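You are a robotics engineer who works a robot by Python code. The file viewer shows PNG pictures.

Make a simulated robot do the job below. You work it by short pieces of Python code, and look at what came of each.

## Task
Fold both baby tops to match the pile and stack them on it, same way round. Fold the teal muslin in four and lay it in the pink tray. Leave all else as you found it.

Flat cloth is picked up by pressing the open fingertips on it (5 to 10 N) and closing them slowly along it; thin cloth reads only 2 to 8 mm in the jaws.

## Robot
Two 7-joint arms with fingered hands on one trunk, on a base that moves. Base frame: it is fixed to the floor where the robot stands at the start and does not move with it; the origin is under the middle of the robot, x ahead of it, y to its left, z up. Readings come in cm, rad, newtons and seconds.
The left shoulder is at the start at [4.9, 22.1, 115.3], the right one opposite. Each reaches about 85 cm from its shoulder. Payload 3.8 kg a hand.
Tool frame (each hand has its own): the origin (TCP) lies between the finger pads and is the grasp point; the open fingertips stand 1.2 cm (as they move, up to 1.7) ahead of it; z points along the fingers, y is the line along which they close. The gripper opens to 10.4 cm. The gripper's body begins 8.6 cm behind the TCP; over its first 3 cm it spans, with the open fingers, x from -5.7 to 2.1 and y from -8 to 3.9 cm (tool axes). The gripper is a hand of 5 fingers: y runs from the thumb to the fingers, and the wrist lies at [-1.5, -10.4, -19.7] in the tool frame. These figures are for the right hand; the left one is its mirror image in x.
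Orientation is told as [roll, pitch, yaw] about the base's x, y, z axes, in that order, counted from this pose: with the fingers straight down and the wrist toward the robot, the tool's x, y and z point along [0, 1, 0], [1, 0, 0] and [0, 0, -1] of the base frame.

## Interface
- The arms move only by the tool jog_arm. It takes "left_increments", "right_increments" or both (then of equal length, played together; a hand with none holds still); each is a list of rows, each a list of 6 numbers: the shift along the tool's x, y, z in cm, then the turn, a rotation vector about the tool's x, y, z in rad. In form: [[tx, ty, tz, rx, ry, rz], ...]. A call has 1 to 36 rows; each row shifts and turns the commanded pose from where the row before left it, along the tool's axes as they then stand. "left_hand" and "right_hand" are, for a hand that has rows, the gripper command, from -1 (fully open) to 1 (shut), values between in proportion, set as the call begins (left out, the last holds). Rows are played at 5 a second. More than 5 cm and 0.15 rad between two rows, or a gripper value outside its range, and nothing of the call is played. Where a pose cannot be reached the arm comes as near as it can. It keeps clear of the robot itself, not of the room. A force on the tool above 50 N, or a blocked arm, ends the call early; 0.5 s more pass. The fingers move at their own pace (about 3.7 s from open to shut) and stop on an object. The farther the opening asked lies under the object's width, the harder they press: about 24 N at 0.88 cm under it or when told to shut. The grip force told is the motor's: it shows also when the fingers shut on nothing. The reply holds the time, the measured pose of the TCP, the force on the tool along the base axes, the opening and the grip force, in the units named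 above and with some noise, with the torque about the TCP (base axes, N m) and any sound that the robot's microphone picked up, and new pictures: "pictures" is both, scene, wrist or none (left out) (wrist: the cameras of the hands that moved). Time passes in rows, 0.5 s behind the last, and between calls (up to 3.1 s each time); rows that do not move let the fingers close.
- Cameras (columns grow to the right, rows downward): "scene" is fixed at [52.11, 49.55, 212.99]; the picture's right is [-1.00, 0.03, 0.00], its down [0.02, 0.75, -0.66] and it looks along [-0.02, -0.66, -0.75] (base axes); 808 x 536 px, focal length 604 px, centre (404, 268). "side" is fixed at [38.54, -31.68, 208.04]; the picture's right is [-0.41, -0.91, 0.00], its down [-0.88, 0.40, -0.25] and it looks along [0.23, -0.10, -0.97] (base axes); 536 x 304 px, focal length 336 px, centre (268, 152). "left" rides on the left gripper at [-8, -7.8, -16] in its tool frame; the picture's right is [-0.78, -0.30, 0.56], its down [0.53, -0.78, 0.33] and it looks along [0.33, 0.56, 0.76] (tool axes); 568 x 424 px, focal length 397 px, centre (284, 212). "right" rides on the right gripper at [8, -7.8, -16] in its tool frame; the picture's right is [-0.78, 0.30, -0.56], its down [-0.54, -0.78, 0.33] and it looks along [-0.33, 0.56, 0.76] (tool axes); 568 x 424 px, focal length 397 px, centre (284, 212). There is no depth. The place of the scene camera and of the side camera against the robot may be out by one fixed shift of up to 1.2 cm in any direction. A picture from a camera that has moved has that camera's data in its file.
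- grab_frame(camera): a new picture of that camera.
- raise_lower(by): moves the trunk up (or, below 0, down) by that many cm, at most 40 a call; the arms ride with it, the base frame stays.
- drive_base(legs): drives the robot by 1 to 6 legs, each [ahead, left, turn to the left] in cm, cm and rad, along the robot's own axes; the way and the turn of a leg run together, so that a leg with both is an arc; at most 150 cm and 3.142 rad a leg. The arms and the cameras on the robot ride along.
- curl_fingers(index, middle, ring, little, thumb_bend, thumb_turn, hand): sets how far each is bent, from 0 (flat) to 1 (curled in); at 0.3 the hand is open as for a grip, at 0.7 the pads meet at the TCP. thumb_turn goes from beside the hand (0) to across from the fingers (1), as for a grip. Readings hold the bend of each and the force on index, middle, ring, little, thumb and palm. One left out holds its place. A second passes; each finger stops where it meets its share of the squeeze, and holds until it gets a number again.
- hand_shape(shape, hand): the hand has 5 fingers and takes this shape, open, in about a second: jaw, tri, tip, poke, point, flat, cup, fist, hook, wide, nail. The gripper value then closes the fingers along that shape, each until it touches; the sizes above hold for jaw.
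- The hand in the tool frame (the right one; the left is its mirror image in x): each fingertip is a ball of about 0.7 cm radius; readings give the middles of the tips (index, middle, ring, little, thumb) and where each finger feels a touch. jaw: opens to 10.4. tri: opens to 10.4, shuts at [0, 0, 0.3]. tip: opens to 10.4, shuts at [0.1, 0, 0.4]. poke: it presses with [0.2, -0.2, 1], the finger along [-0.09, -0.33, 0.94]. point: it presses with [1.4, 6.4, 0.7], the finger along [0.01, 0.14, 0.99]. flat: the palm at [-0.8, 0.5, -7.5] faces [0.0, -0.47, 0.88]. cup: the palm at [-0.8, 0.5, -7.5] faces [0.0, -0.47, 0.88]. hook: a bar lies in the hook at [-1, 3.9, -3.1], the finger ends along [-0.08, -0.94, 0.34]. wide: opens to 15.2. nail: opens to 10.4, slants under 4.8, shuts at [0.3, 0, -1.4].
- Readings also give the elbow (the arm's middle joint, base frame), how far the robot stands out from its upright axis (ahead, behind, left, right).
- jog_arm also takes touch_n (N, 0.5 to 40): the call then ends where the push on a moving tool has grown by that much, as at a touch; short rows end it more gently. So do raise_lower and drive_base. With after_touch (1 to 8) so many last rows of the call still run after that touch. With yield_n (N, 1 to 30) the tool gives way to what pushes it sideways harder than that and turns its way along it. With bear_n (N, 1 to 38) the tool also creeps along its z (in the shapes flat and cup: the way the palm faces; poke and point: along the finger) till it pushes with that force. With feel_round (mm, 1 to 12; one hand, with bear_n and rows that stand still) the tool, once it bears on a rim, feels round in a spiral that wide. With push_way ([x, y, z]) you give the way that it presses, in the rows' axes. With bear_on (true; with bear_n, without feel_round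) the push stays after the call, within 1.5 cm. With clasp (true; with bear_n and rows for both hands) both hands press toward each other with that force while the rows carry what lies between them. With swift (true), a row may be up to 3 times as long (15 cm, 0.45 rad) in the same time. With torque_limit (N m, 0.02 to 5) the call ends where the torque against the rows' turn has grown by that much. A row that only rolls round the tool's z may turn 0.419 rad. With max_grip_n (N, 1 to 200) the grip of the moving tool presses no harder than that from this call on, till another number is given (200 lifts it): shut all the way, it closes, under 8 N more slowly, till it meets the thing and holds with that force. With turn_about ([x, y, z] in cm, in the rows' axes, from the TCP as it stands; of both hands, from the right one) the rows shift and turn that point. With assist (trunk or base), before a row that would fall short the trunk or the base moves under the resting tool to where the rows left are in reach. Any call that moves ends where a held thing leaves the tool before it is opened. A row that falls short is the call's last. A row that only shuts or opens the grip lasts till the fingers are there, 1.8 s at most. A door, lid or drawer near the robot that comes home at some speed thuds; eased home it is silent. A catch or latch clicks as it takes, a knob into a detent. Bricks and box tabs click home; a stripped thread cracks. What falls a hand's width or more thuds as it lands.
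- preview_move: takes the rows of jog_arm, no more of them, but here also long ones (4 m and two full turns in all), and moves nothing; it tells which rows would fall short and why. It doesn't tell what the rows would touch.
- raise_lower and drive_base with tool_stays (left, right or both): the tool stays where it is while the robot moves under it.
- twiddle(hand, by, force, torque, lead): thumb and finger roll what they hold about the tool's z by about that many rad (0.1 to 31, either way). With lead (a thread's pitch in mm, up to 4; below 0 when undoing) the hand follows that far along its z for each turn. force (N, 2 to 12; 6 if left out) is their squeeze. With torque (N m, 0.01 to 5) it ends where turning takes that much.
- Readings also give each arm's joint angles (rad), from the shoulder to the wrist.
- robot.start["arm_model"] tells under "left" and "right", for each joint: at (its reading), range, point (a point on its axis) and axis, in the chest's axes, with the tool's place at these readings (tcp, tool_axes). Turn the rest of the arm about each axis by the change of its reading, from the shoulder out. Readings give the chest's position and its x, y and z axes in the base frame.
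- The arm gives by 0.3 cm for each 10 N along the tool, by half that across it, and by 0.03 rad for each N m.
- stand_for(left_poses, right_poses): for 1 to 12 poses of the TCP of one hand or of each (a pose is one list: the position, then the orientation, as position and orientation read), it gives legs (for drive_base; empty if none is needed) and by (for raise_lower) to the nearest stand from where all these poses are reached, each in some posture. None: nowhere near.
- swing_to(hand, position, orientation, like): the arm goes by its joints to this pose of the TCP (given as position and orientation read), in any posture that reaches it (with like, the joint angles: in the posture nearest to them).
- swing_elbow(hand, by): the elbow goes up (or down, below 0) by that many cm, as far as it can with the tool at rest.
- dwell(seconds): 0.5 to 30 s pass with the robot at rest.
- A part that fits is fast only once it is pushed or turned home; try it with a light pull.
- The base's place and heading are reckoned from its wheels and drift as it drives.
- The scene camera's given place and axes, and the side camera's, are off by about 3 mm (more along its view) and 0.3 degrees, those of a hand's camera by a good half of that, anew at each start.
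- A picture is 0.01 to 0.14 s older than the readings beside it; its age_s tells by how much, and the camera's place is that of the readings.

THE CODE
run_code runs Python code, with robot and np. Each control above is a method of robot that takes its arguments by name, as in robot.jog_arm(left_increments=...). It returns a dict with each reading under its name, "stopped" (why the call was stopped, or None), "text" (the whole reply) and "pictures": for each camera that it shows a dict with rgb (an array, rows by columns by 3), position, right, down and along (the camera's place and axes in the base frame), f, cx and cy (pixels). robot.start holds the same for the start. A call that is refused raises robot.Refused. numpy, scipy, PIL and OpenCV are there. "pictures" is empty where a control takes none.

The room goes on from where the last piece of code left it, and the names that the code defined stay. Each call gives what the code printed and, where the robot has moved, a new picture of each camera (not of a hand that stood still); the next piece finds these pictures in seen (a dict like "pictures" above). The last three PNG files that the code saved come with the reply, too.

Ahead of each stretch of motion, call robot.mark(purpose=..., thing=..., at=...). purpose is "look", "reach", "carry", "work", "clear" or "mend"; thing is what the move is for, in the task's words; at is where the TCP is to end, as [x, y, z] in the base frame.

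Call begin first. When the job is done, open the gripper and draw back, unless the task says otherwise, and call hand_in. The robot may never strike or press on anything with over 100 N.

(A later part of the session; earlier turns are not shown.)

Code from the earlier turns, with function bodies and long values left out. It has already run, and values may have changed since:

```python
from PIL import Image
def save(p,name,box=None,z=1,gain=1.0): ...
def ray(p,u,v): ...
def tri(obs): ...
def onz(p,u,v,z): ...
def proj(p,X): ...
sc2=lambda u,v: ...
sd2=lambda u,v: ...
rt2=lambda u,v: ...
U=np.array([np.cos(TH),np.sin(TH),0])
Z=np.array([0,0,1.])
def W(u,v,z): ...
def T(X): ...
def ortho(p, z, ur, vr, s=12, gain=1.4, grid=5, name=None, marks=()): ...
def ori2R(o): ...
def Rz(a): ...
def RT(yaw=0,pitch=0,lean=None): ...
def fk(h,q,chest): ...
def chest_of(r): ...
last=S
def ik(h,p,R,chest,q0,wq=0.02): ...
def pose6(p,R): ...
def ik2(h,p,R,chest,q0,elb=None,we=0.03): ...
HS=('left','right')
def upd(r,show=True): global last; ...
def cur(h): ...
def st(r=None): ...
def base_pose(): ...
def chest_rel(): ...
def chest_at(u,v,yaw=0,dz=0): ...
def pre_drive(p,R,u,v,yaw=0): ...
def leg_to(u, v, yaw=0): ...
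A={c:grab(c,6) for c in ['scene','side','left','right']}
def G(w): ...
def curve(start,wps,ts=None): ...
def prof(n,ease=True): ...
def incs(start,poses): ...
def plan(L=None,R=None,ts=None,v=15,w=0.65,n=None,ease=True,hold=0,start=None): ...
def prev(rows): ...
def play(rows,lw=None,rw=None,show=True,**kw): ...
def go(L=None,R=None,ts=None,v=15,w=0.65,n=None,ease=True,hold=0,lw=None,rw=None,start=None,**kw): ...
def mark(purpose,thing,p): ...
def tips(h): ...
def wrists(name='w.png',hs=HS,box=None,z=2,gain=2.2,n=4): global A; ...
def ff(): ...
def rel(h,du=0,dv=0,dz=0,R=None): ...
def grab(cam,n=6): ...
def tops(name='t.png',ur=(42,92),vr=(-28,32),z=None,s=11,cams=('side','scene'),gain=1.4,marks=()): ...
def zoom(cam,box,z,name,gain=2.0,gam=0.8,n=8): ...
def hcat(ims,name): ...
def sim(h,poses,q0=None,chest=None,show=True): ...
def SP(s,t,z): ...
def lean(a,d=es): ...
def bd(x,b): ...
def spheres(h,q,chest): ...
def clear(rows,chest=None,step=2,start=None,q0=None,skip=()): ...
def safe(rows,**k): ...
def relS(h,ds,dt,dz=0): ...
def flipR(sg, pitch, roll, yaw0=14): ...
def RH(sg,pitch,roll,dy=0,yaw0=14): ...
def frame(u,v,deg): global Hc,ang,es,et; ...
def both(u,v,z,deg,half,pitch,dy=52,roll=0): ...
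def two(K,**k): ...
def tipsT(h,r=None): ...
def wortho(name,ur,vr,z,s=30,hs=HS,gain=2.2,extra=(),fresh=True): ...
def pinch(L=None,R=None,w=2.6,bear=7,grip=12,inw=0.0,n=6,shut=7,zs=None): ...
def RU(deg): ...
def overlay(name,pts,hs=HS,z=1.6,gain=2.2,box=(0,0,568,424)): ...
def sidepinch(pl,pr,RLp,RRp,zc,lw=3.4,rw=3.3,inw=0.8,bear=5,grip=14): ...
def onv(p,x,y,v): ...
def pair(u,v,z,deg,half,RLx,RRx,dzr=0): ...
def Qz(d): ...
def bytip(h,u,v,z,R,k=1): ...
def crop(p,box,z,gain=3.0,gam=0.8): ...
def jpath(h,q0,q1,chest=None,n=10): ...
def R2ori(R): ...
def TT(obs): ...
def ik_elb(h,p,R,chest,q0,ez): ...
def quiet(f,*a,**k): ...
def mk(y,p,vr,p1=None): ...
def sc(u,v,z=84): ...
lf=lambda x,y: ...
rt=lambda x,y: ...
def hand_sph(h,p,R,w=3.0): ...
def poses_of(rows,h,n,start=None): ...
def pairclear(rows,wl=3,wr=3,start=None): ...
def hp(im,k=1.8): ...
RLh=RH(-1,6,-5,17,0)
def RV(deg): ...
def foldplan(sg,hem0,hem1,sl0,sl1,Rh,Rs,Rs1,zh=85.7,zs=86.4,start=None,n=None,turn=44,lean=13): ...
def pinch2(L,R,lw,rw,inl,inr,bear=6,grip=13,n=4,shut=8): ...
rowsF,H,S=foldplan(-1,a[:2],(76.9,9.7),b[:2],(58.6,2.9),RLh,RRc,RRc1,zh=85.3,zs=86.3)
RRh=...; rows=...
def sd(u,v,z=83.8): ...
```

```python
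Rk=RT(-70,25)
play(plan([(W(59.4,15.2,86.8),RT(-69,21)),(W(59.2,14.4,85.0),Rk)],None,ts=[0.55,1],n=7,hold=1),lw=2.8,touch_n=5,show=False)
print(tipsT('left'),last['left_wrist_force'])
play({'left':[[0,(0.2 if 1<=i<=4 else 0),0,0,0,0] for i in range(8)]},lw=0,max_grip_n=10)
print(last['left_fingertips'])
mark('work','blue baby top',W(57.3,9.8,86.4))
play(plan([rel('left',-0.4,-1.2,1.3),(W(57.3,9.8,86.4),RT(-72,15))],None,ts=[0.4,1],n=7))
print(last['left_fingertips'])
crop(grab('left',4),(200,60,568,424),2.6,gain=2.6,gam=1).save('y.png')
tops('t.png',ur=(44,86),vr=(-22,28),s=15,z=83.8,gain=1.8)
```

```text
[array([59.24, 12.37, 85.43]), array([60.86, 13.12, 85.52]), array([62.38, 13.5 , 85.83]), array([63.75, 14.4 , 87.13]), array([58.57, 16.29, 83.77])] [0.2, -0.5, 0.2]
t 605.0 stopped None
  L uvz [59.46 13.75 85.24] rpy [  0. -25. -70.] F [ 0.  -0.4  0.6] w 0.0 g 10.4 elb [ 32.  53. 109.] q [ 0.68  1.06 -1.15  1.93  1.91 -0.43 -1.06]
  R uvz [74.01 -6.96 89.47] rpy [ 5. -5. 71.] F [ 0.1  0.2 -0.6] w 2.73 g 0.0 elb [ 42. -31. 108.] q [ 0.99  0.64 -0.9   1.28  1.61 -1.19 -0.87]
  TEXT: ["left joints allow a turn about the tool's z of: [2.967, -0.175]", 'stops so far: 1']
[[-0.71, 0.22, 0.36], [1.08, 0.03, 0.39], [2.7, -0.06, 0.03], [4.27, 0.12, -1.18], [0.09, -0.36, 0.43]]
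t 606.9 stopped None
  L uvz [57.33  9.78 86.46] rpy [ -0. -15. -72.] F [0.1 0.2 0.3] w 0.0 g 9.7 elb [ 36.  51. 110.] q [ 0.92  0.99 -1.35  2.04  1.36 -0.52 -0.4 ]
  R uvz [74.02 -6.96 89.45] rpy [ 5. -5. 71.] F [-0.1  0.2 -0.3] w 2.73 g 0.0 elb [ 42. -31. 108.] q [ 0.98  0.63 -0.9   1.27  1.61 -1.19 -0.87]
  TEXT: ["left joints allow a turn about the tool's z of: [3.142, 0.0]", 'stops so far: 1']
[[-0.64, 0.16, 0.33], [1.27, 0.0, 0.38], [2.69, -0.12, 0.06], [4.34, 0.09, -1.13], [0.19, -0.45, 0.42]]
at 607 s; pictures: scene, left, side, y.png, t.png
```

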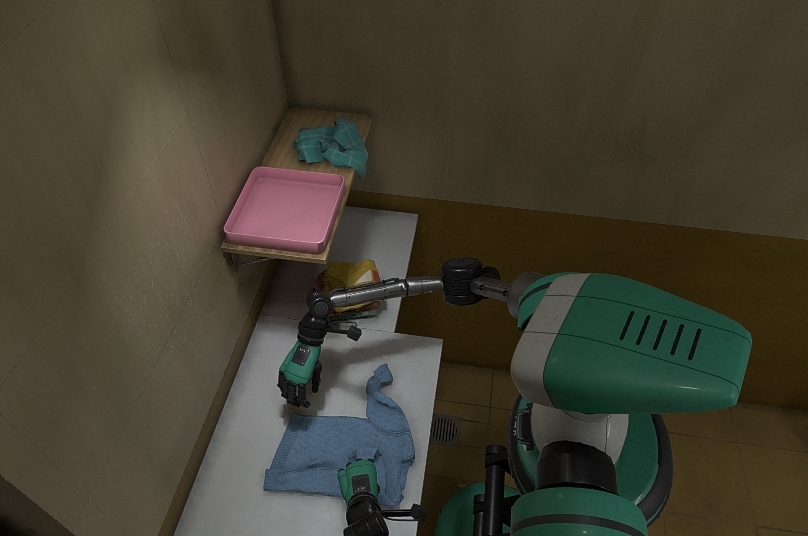

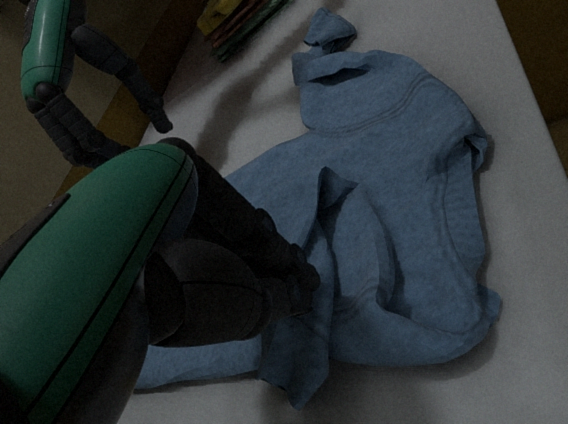

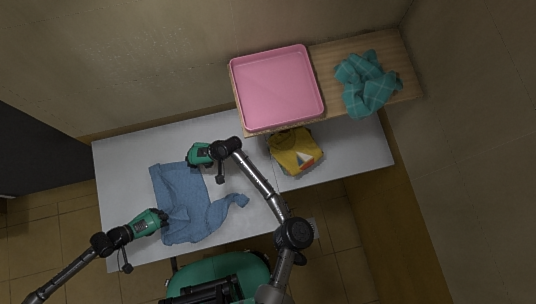

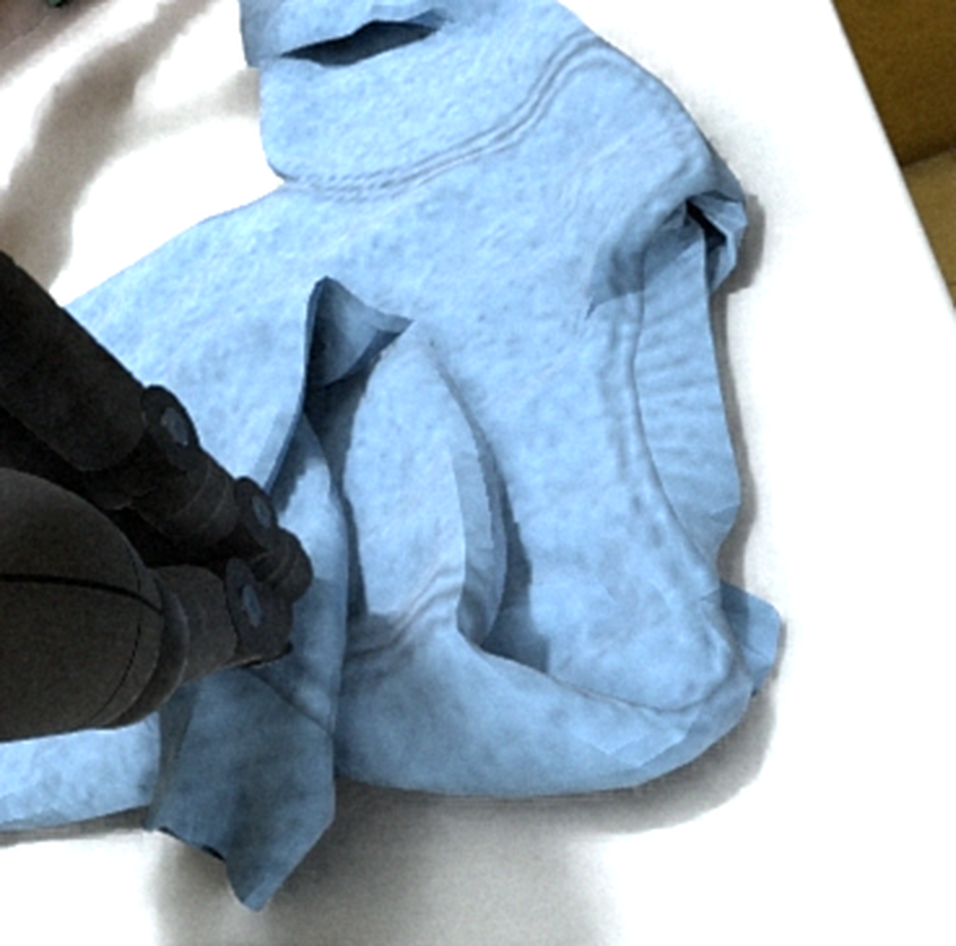

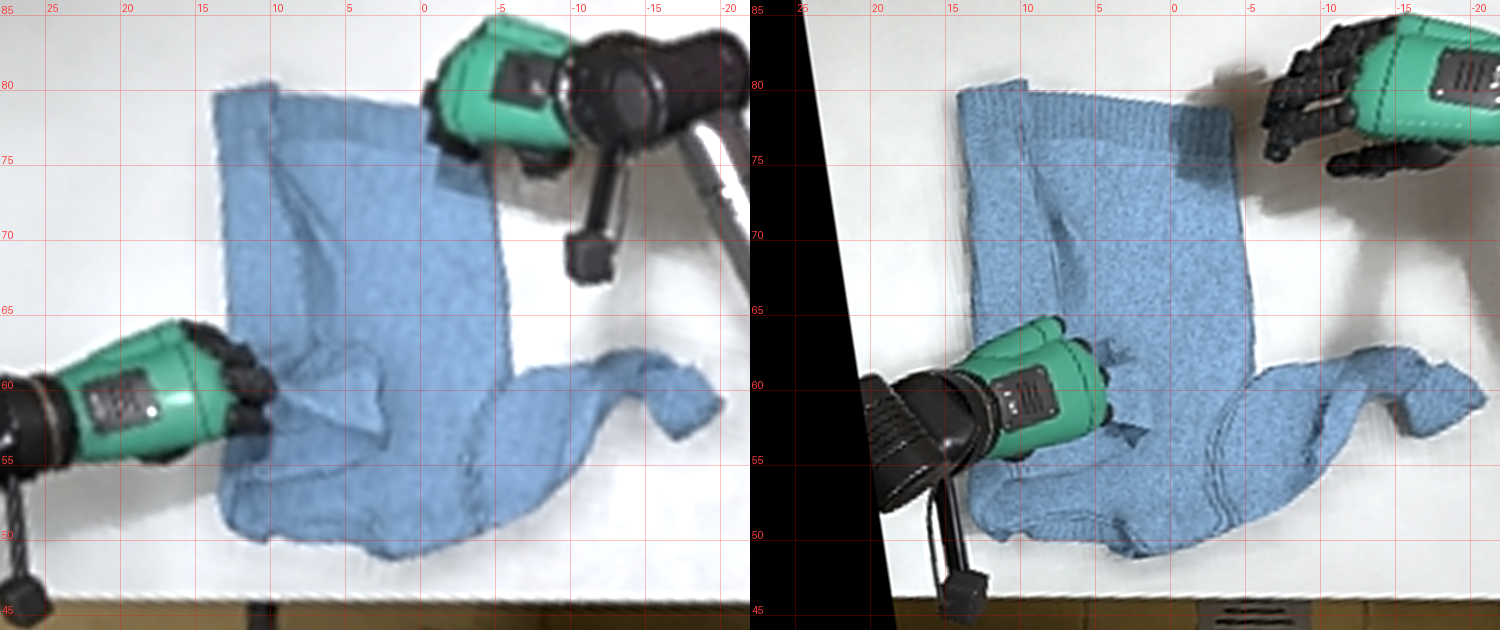

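```python
import inspect
tops('t.png',ur=(42,88),vr=(-28,26),z=83.5,s=13,gain=1.7)
wrists('w.png')
A['scene']=grab('scene',4)
Image.fromarray(np.clip(A['scene']['rgb']*1.4,0,255).astype(np.uint8)).resize((1616,1072)).save('s.png')
for h in HS: print(h,T(cur(h)[0]),tipsT(h))
```

```text
left [57.33  9.78 86.46] [array([56.79,  9.35, 86.19]), array([58.56, 10.08, 86.09]), array([59.85, 10.72, 86.36]), array([61.38, 11.34, 87.56]), array([57.4 , 10.15, 85.94])]
right [74.02 -6.96 89.45] [array([74.14, -4.85, 89.3 ]), array([75.7 , -5.35, 89.24]), array([77.15, -5.9 , 89.36]), array([78.93, -6.3 , 90.39]), array([73.32, -8.95, 89.04])]
at 607 s; pictures: t.png, w.png, s.png
```

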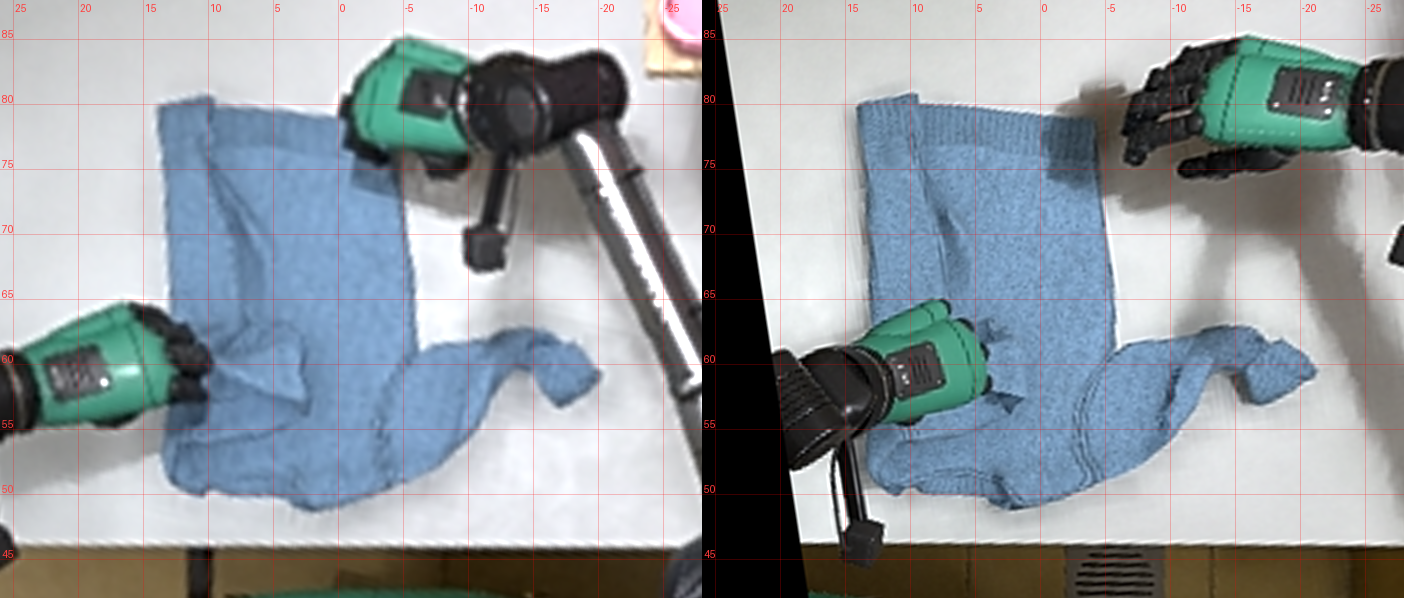

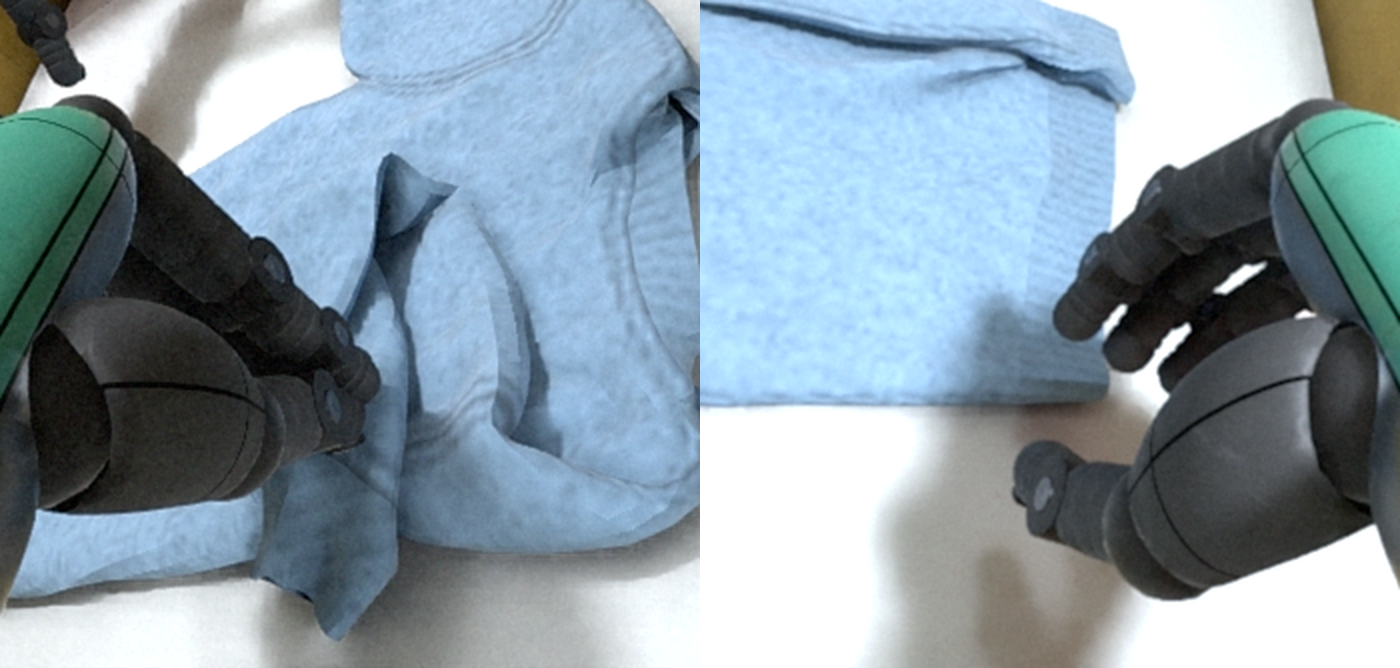

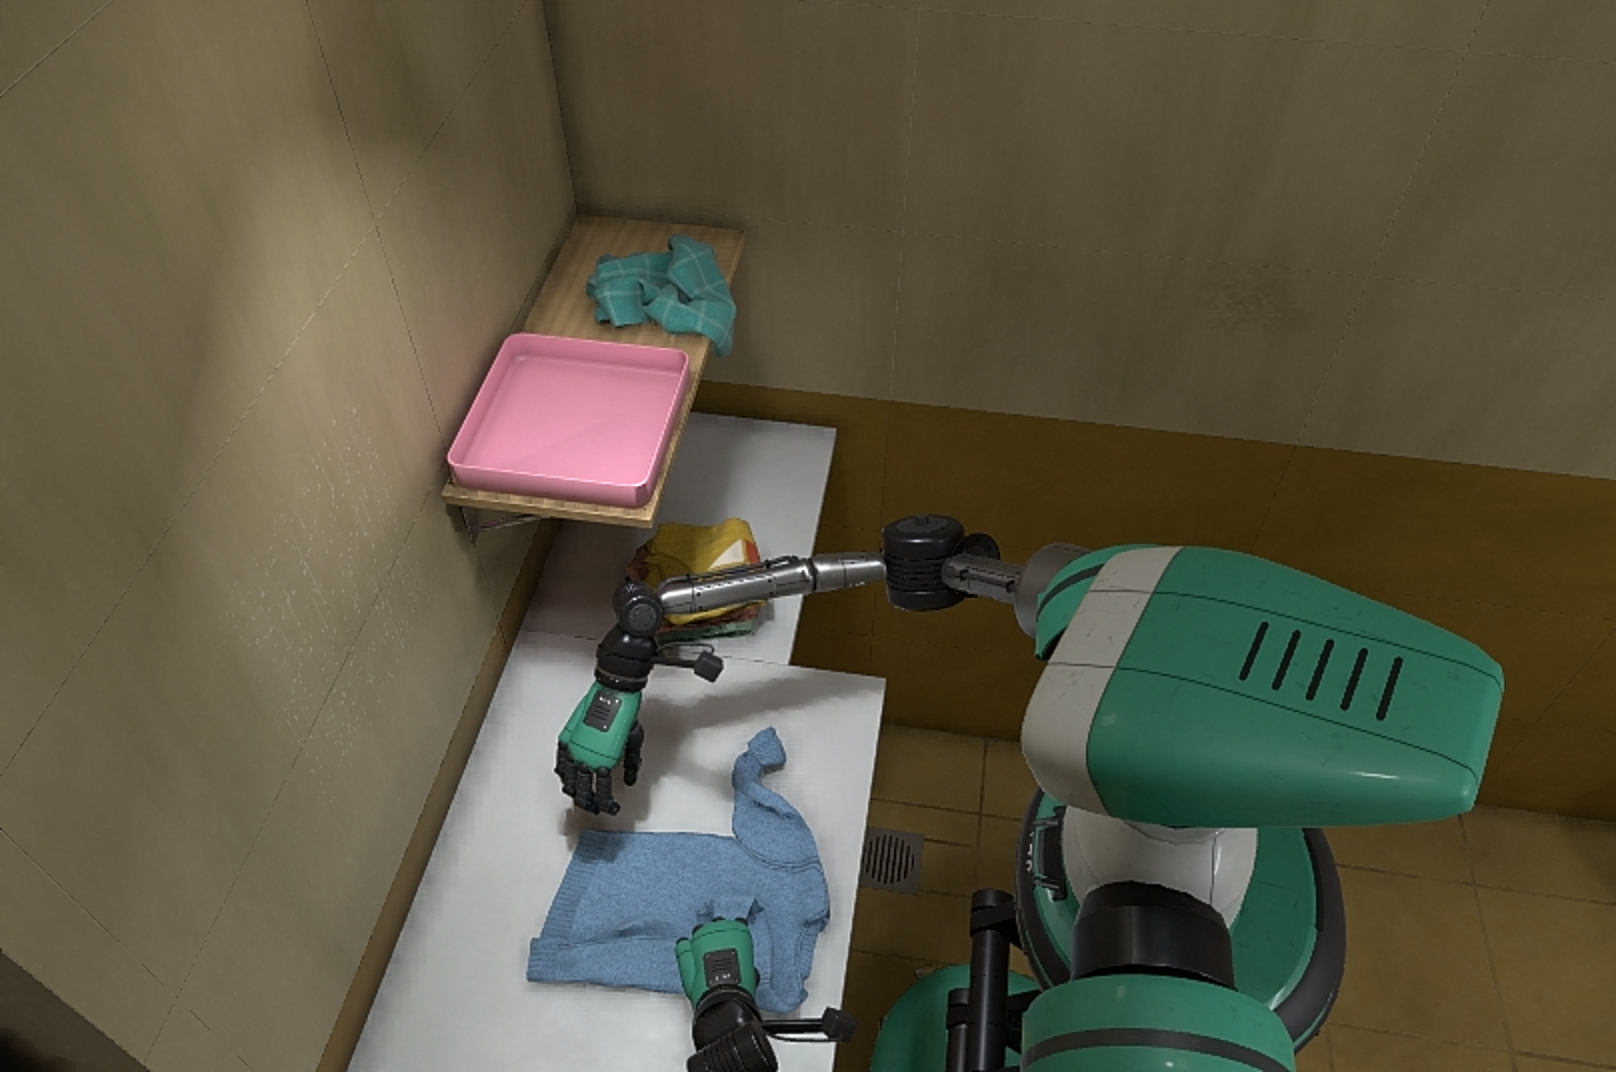

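```python
wortho('o.png',(50,68),(0,20),84.0,s=40,hs=('left',),gain=2.0)
```

```text
at 607 s; pictures: o.png
```

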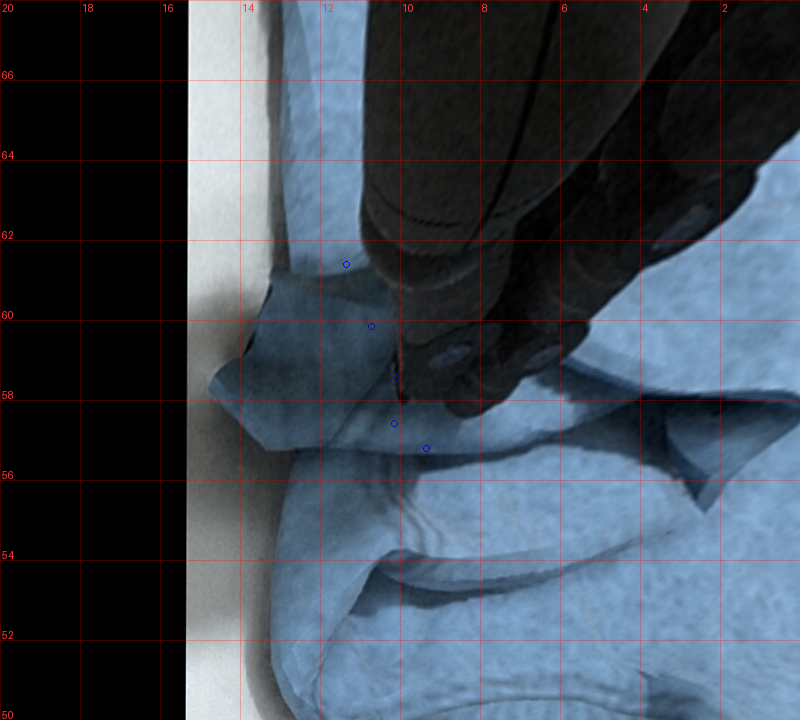

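```python
Rp=RT(-86,12)
P=[(W(57.5,15.5,87.0),RT(-80,13)),(W(57.7,17.6,85.4),Rp),(W(57.7,16.6,84.45),Rp)]
rows=plan(P,None,v=12)
print(safe(rows,skip=('table',)))
mark('mend','left cuff of the blue top',W(57.7,11.6,85.5))
play(rows,show=False)
print(tipsT('left'),last['left_wrist_force'])
wrists('w.png',hs=('left',))
```

```text
clearance left {} ikerr 0.0
preview 8 rows: every row is in reach
left fingertips at the last pose, as now bent (base frame): [[59.1, 5.7, 84.1], [60.9, 5.7, 84.1], [62.4, 5.7, 84.5], [64.0, 5.6, 85.7], [60.0, 6.2, 84.0]]
True
[array([57.18, 16.35, 84.12]), array([58.85, 16.26, 84.17]), array([60.41, 16.55, 84.56]), array([61.97, 16.64, 85.61]), array([57.86, 17.32, 83.83])] [0.2, 0.2, 0.5]
at 609 s; pictures: scene, left, side, w.png
```

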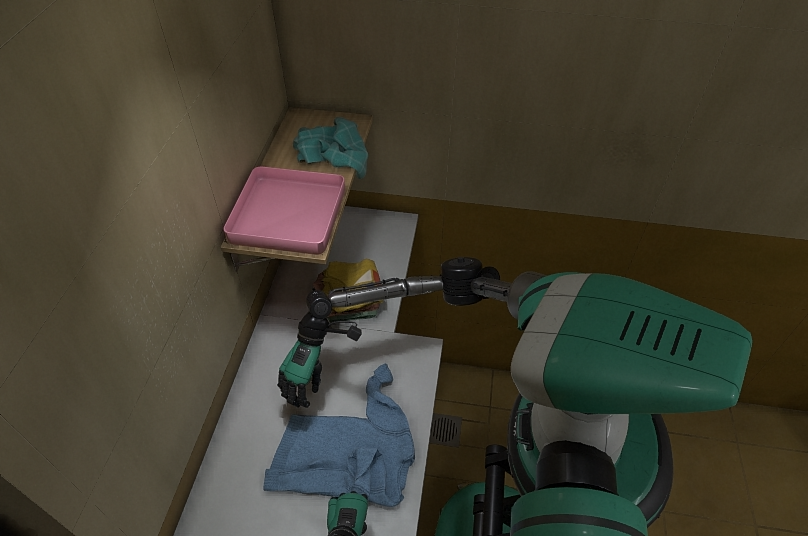

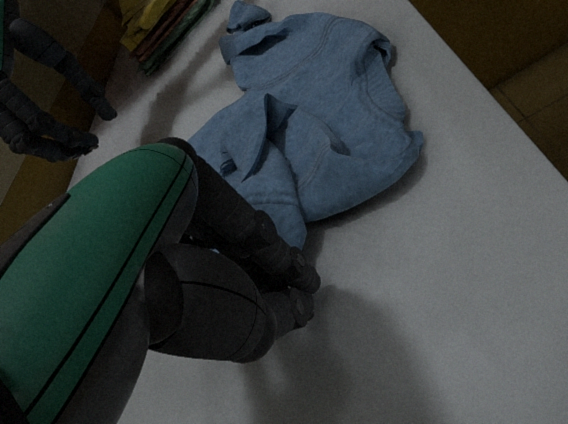

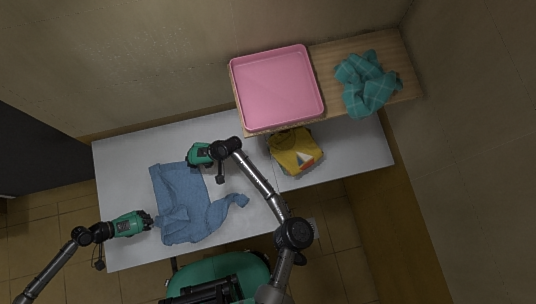

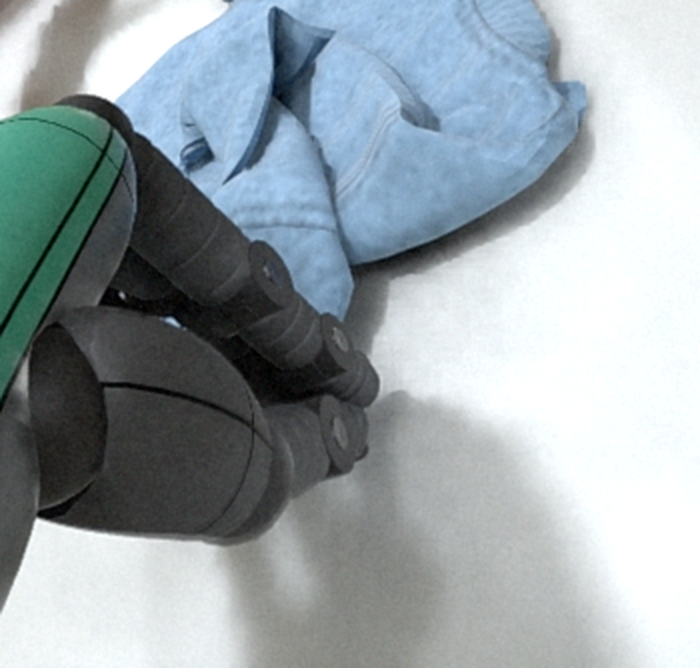

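```python
P=[(W(57.7,14.1,84.45),Rp),(W(57.7,12.6,85.1),Rp),(W(57.7,10.8,85.6),Rp),(W(57.8,8.5,88.5),RT(-83,10))]
rows=plan(P,None,v=6)
print(safe(rows,skip=('table',)))
play(rows,show=False)
RLs=RH(-1,0,10,18,0)
rows=plan([(W(59,-2,91),RH(-1,5,5,14,0)),(W(60,-11.5,90.5),RLs)],None,v=15)
ok=safe(rows,skip=('table',)); print(ok, pairclear({'left':rows['left'],'right':[[0.]*6]*len(rows['left'])},3.2,2.7))
tops('t.png',ur=(42,88),vr=(-28,26),z=83.5,s=13,gain=1.7)
wrists('w.png',hs=('left',))
```

```text
clearance left {} ikerr 0.0
preview 14 rows: every row is in reach
left fingertips at the last pose, as now bent (base frame): [[57.6, -2.2, 88.2], [59.4, -2.5, 88.3], [61.0, -2.5, 88.6], [62.6, -2.6, 89.8], [58.5, -1.4, 88.1]]
True
 clearance left {} ikerr 0.0
preview 11 rows: every row is in reach
left fingertips at the last pose, as now bent (base frame): [[56.4, -22.5, 90.1], [58.1, -22.3, 90.4], [59.6, -22.1, 91.0], [60.9, -22.0, 92.5], [57.1, -21.6, 90.2]]
 hand-hand (2.3, 'palm', 'cam', 10)
True 2.3
at 617 s; pictures: scene, left, side, t.png, w.png
```

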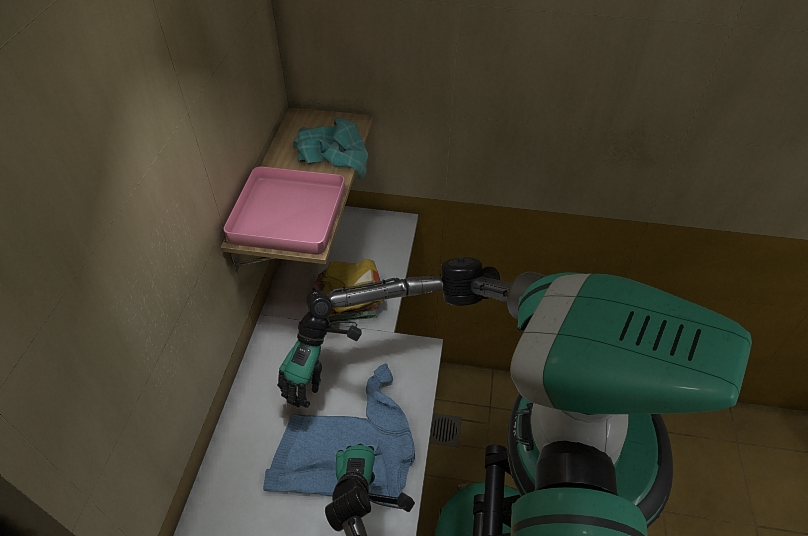

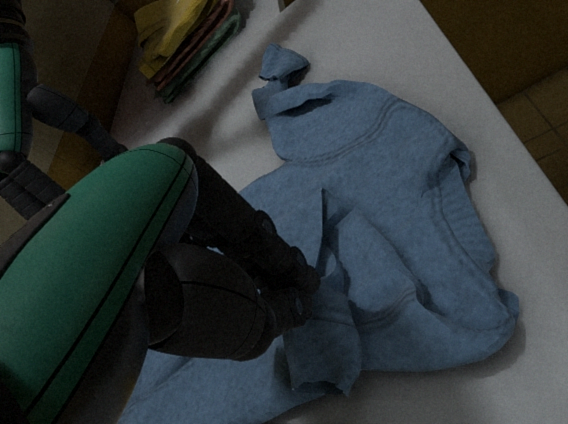

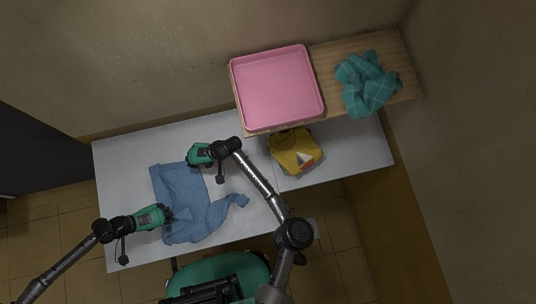

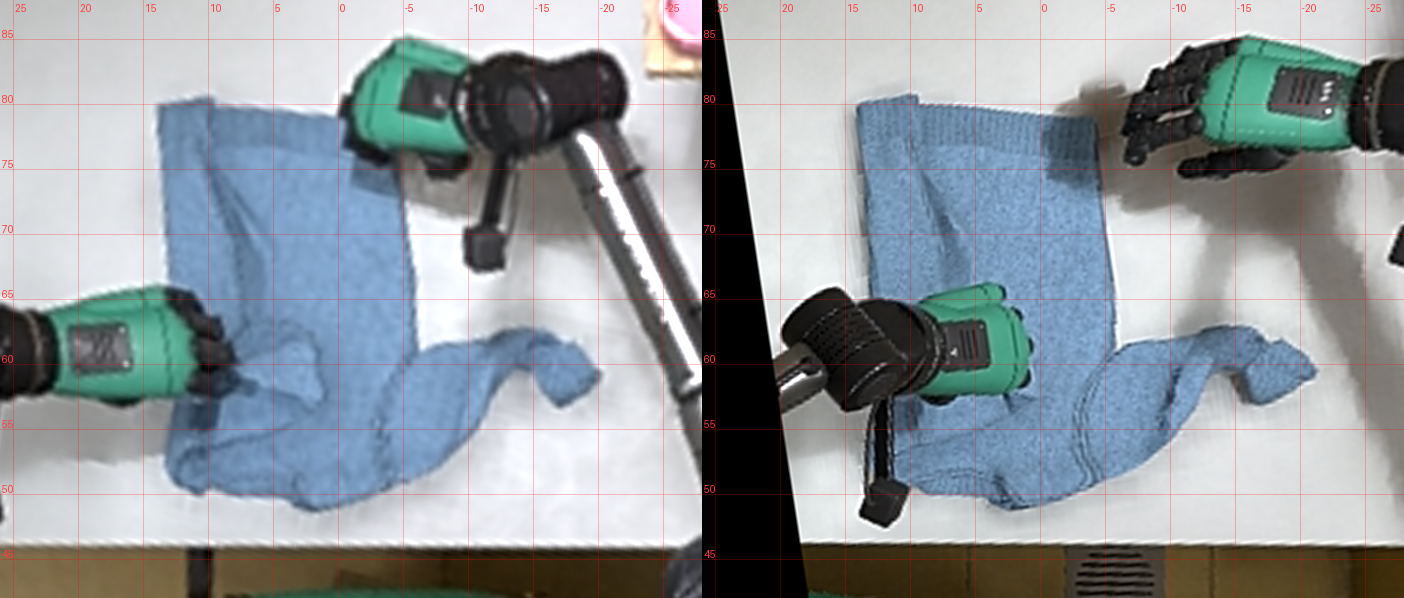

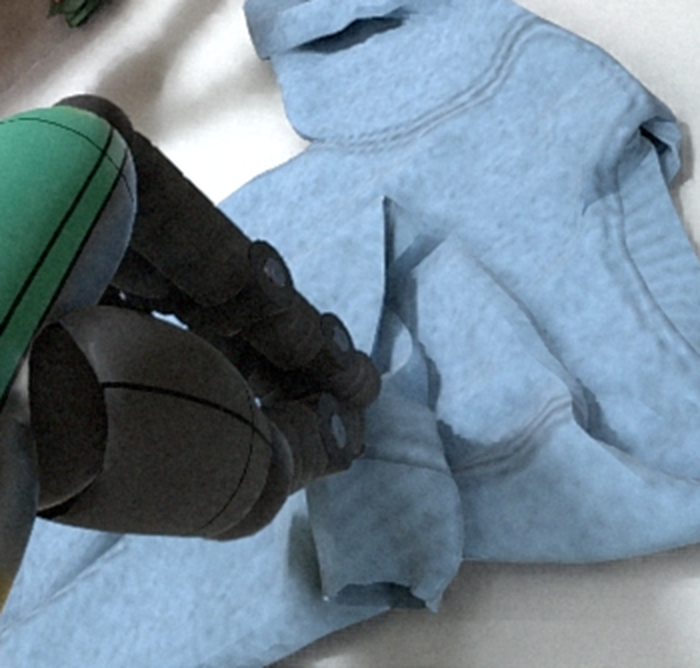

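```python
wortho('o0.png',(50,68),(0,20),84.3,s=30,hs=('left',),gain=2.0)
mark('reach','right sleeve of the blue top',W(60.5,-14.5,84.2))
rows=plan([(W(58.5,-2,90.5),RH(-1,5,5,14,0)),(W(59.5,-11.5,89),RLs)],None,v=15)
print(safe(rows,skip=('table',)), pairclear({'left':rows['left'],'right':[[0.]*6]*len(rows['left'])},3.2,2.7))
play(rows,lw=3.2,show=False)
wrists('w.png',hs=('left',),box=(100,0,568,424),z=2)
wortho('o.png',(50,68),(-24,0),83.5,s=30,hs=('left',),gain=2.0)
```

```text
clearance left {} ikerr 0.0
preview 11 rows: every row is in reach
left fingertips at the last pose, as now bent (base frame): [[55.8, -22.3, 88.5], [57.6, -22.3, 88.9], [59.1, -22.0, 89.5], [60.5, -22.0, 91.0], [56.6, -21.4, 88.7]]
 hand-hand (3.6, 'palm', 'cam', 10)
True 3.6
at 622 s; pictures: scene, left, side, o0.png, w.png, o.png
```

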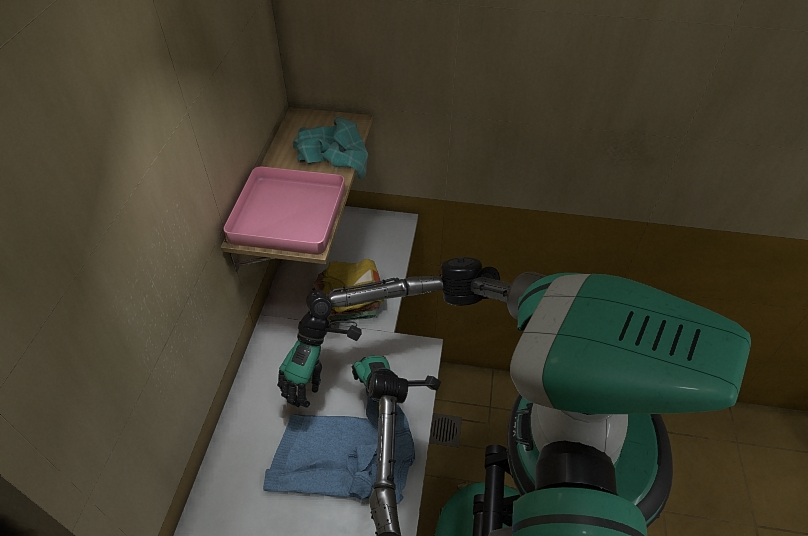

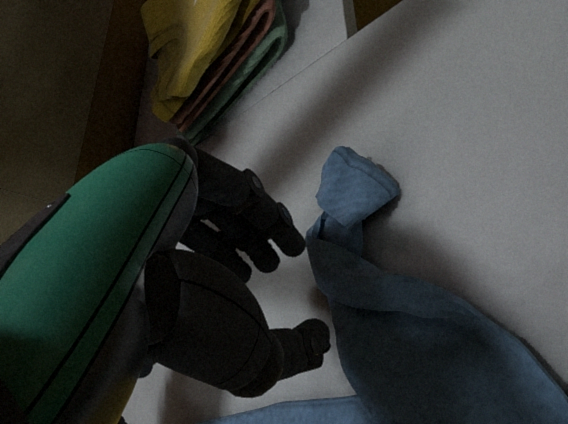

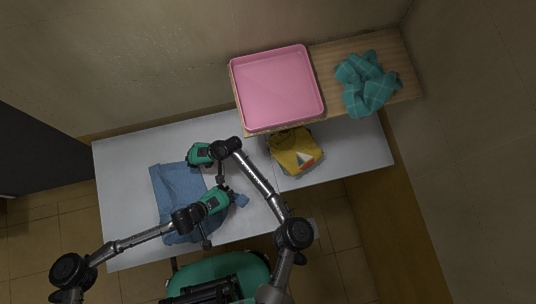

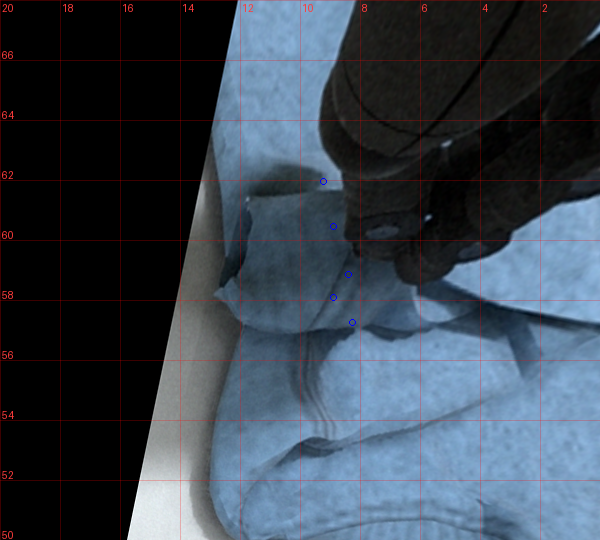

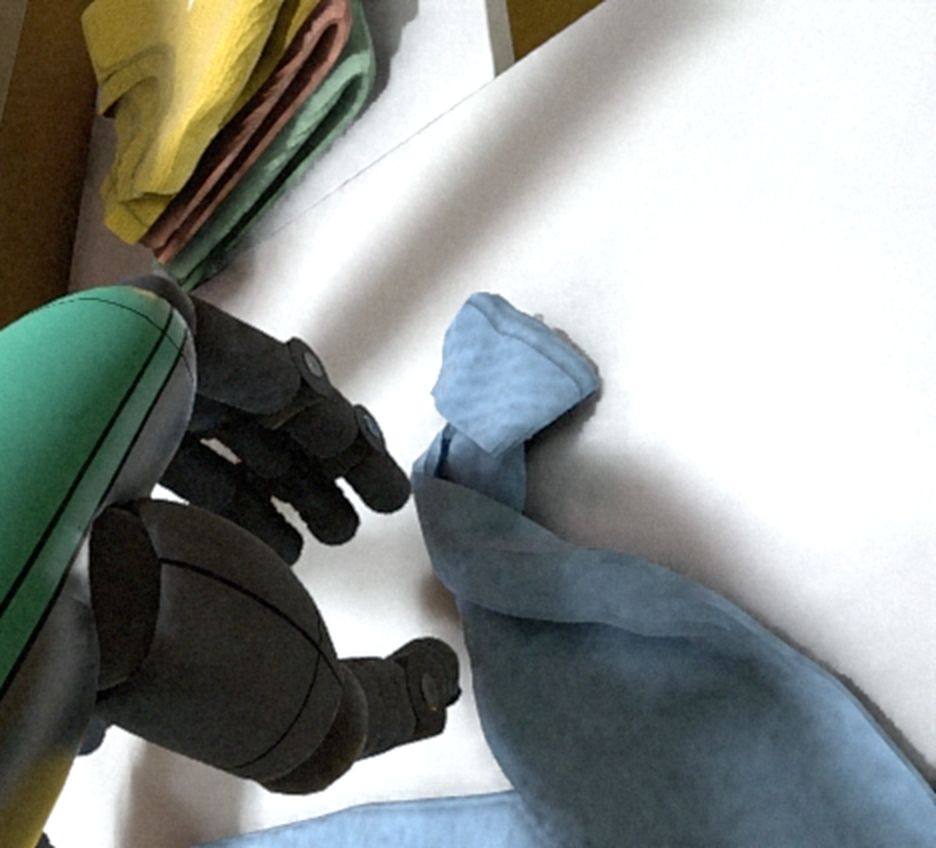

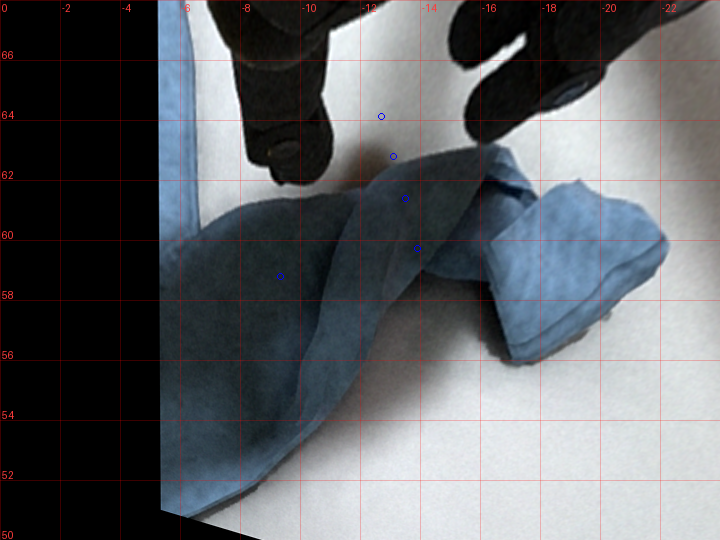

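```python
wortho('o.png',(68,84),(-12,4),83.2,s=36,hs=('right',),gain=2.0)
print(T(cur('right')[0]),tipsT('right'))
RLs1=RH(-1,38,8,0,0)
hem0=(75.6,-2.0);hem1=(76.2,4.7);sl0=(60.3,-13.7);sl1=(58.8,9.0)
st0={'left':(W(*sl0,84.1),RLs),'right':(W(*hem0,84),RRh)}
rows,H,S=foldplan(1,hem0,hem1,sl0,sl1,RRh,RLs,RLs1,zh=85.3,zs=86.8,start=st0)
print(len(rows['left']),pairclear(rows,0,0,start=st0)); print(clear(rows,start=st0,skip=('table',)))
sim('left',[st0['left']]+S); sim('right',[st0['right']]+H)
```

```text
[74.03 -6.99 89.49] [array([74.14, -4.88, 89.34]), array([75.71, -5.38, 89.28]), array([77.15, -5.93, 89.41]), array([78.93, -6.33, 90.43]), array([73.32, -8.98, 89.08])]
 hand-hand (0.1, 'kn', 'cam', 9)
17 0.1
 clearance left {} ikerr 0.0
 clearance right {} ikerr 0.0
True
[ 60. -14.  84.] q [ 0.99  0.09 -1.41  1.49  0.68 -0.91  0.1 ] err 0.0 elb [ 45.  28. 104.] wr [ 55.  -3. 103.]
[ 60. -11.  90.] q [ 1.05  0.24 -1.35  1.7   0.79 -0.94  0.07] err 0.0 elb [ 46.  33. 106.] wr [ 55.   1. 108.]
[60. -2. 94.] q [ 0.9   0.56 -1.13  1.97  1.03 -0.87 -0.22] err 0.0 elb [ 42.  42. 105.] wr [ 56.  12. 110.]
[59.  6. 92.] q [ 0.45  0.69 -0.68  1.98  1.5  -0.89 -0.94] err 0.0 elb [ 33.  46. 100.] wr [ 57.  24. 105.]
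[59.  9. 87.] q [ 0.23  0.51 -0.41  1.71  1.78 -1.14 -1.51] err 0.0 elb [28. 42. 96.] wr [59. 29. 96.]
[76. -2. 84.] q [ 0.97  0.45 -0.92  1.08  1.52 -1.1  -0.93] err 0.0 elb [ 44. -26. 106.] wr [ 75. -14. 103.]
[76. -1. 86.] q [ 1.07  0.46 -1.05  1.14  1.47 -1.11 -0.78] err 0.0 elb [ 45. -26. 108.] wr [ 75. -11. 106.]
[76.  1. 87.] q [ 1.21  0.39 -1.24  1.16  1.34 -1.13 -0.58] err 0.0 elb [ 47. -24. 111.] wr [ 74.  -5. 109.]
[76.  4. 87.] q [ 1.3   0.25 -1.39  1.12  1.13 -1.19 -0.38] err 0.0 elb [ 49. -20. 112.] wr [ 73.   3. 109.]
[76.  5. 85.] q [ 1.29  0.11 -1.48  1.06  0.88 -1.28 -0.24] err 0.0 elb [ 49. -16. 112.] wr [ 70.   9. 106.]
at 622 s; pictures: o.png
```

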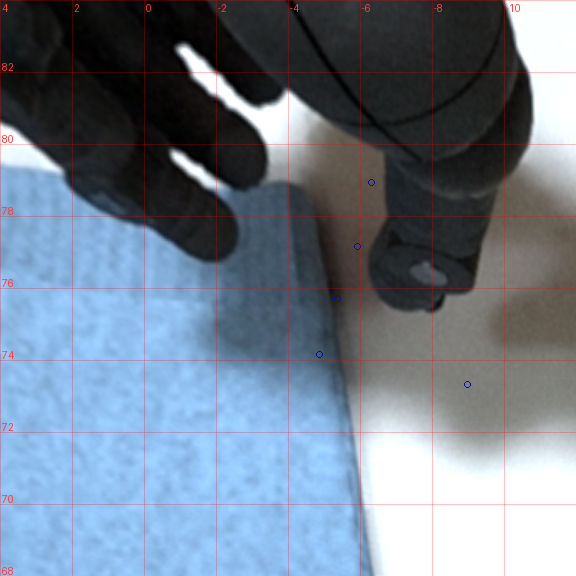

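```python
def foldR(hem0,hem1,sl0,sl1,start,du=(-1.8,-2.5,-1.2,0),n=None):
    _,H,S=foldplan(1,hem0,hem1,sl0,sl1,RRh,RLs,RLs1,zh=85.3,zs=86.8,start=start)
    S=[(p+d*U,R) for (p,R),d in zip(S,du)]
    return plan(S,H,ts=[0.22,0.48,0.76,1],v=15,w=0.6,start=start,n=n),H,S
hem0=(76,-2.8);hem1=(76.3,3.9);sl0=(60.5,-13.7);sl1=(58.0,9.0)
st0={'left':(W(*sl0,84.1),RLs),'right':(W(*hem0,84),RRh)}
rows,H,S=foldR(hem0,hem1,sl0,sl1,st0)
print(len(rows['left']),pairclear(rows,0,0,start=st0)); print(clear(rows,start=st0,skip=('table',)))
for p,R in S: print(T(p))
PL=(W(60.7,-15.2,84.5),RLs);PR=(W(76.0,-4.05,84.3),RRh)
rows=plan([(PL[0]+1.8*Z,RLs)],[(PR[0]+1.8*Z,RRh)],n=5)
print(safe(rows,skip=('table',)),pairclear(rows,3.2,2.2))
print(T(PR[0]+RRh@np.array([0,-1.85,0.3])),T(PR[0]+RRh@np.array([0.6,1.8,0.4])))
```

```text
hand-hand (1.2, 'kn', 'cam', 14)
17 1.2
 clearance left {} ikerr 0.0
 clearance right {} ikerr 0.0
True
[ 58.38 -10.78  89.83]
[56.75 -2.35 93.57]
[57.12  6.08 91.91]
[58.   9.  86.8]
 clearance left {} ikerr 0.0
 clearance right {'shelf': (np.float64(3.1), 'wrist', 0)} ikerr 0.0
preview 5 rows: every row is in reach
left fingertips at the last pose, as now bent (base frame): [[56.7, -28.2, 86.0], [58.3, -28.0, 86.2], [59.8, -27.8, 86.9], [61.2, -27.7, 88.4], [56.6, -23.5, 85.9]]
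right fingertips at the last pose, as now bent (base frame): [[74.5, -15.6, 85.9], [76.0, -16.4, 85.8], [77.4, -17.3, 86.1], [78.9, -17.9, 87.1], [73.0, -19.5, 85.7]]
 hand-hand (2.2, 'flange', 'cam', 4)
True 2.2
[75.37 -5.76 83.86] [76.01 -2.12 84.09]
at 622 s; pictures: scene, side
```

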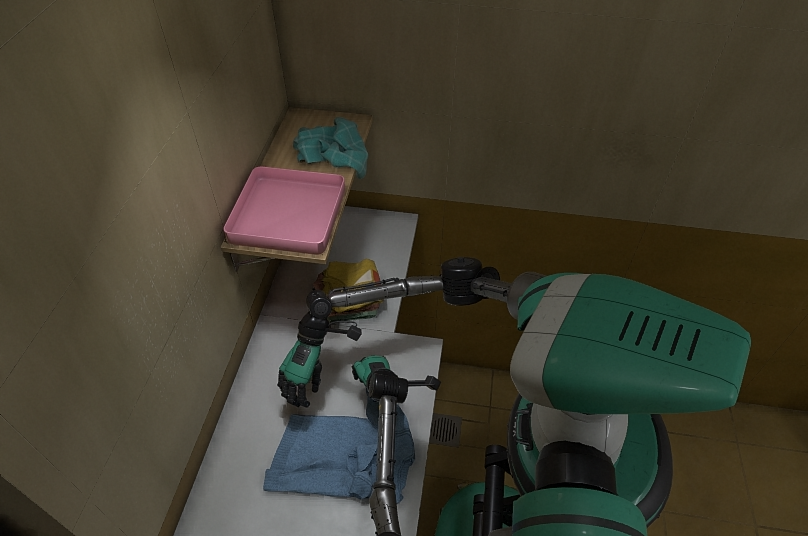

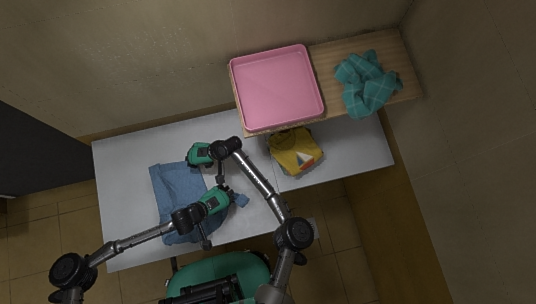

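```python
mark('reach','right side and sleeve of the blue top',PL[0])
play(rows,show=False,lw=3.2,rw=2.2)
r=pinch2(PL,PR,3.2,2.2,-1.6,1.2)
for h in HS: print(h,T(cur(h)[0]))
wrists('w.png')
```

```text
contact {'left': (array([ 60.78, -15.23,  84.24]), 3.35), 'right': (array([75.87, -3.98, 83.74]), 2.29)}
t 629.5 stopped None
  L uvz [ 60.2  -13.79  84.2 ] rpy [  9.  -3. -72.] F [ 0.2 -1.3  6.7] w 0.0 g 13.1 elb [ 47.  28. 106.] q [ 1.09  0.09 -1.51  1.48  0.73 -0.85  0.2 ]
  R uvz [76.29 -2.85 83.72] rpy [ 5. -4. 71.] F [-1.3 -0.9  6.3] w 0.0 g 13.5 elb [ 45. -26. 107.] q [ 1.    0.44 -0.96  1.01  1.57 -1.09 -0.97]
  TEXT: ["left joints allow a turn about the tool's z of: [1.396, -1.396]", "right joints allow a turn about the tool's z of: [1.745, -0.349]", 'stops so far: 1']
[[-0.47, 0.54, 0.46], [1.1, 0.55, 0.48], [2.7, -0.06, -0.09], [4.18, 0.14, -1.25], [0.19, -1.07, 0.27]] [[0.71, 0.37, 0.42], [-1.1, 0.19, 0.37], [-2.7, -0.06, 0.07], [-4.35, 0.18, -1.17], [0.04, -0.63, 0.38]]
left [ 60.2  -13.79  84.2 ]
right [76.29 -2.85 83.72]
at 630 s; pictures: scene, right, left, side, w.png
```

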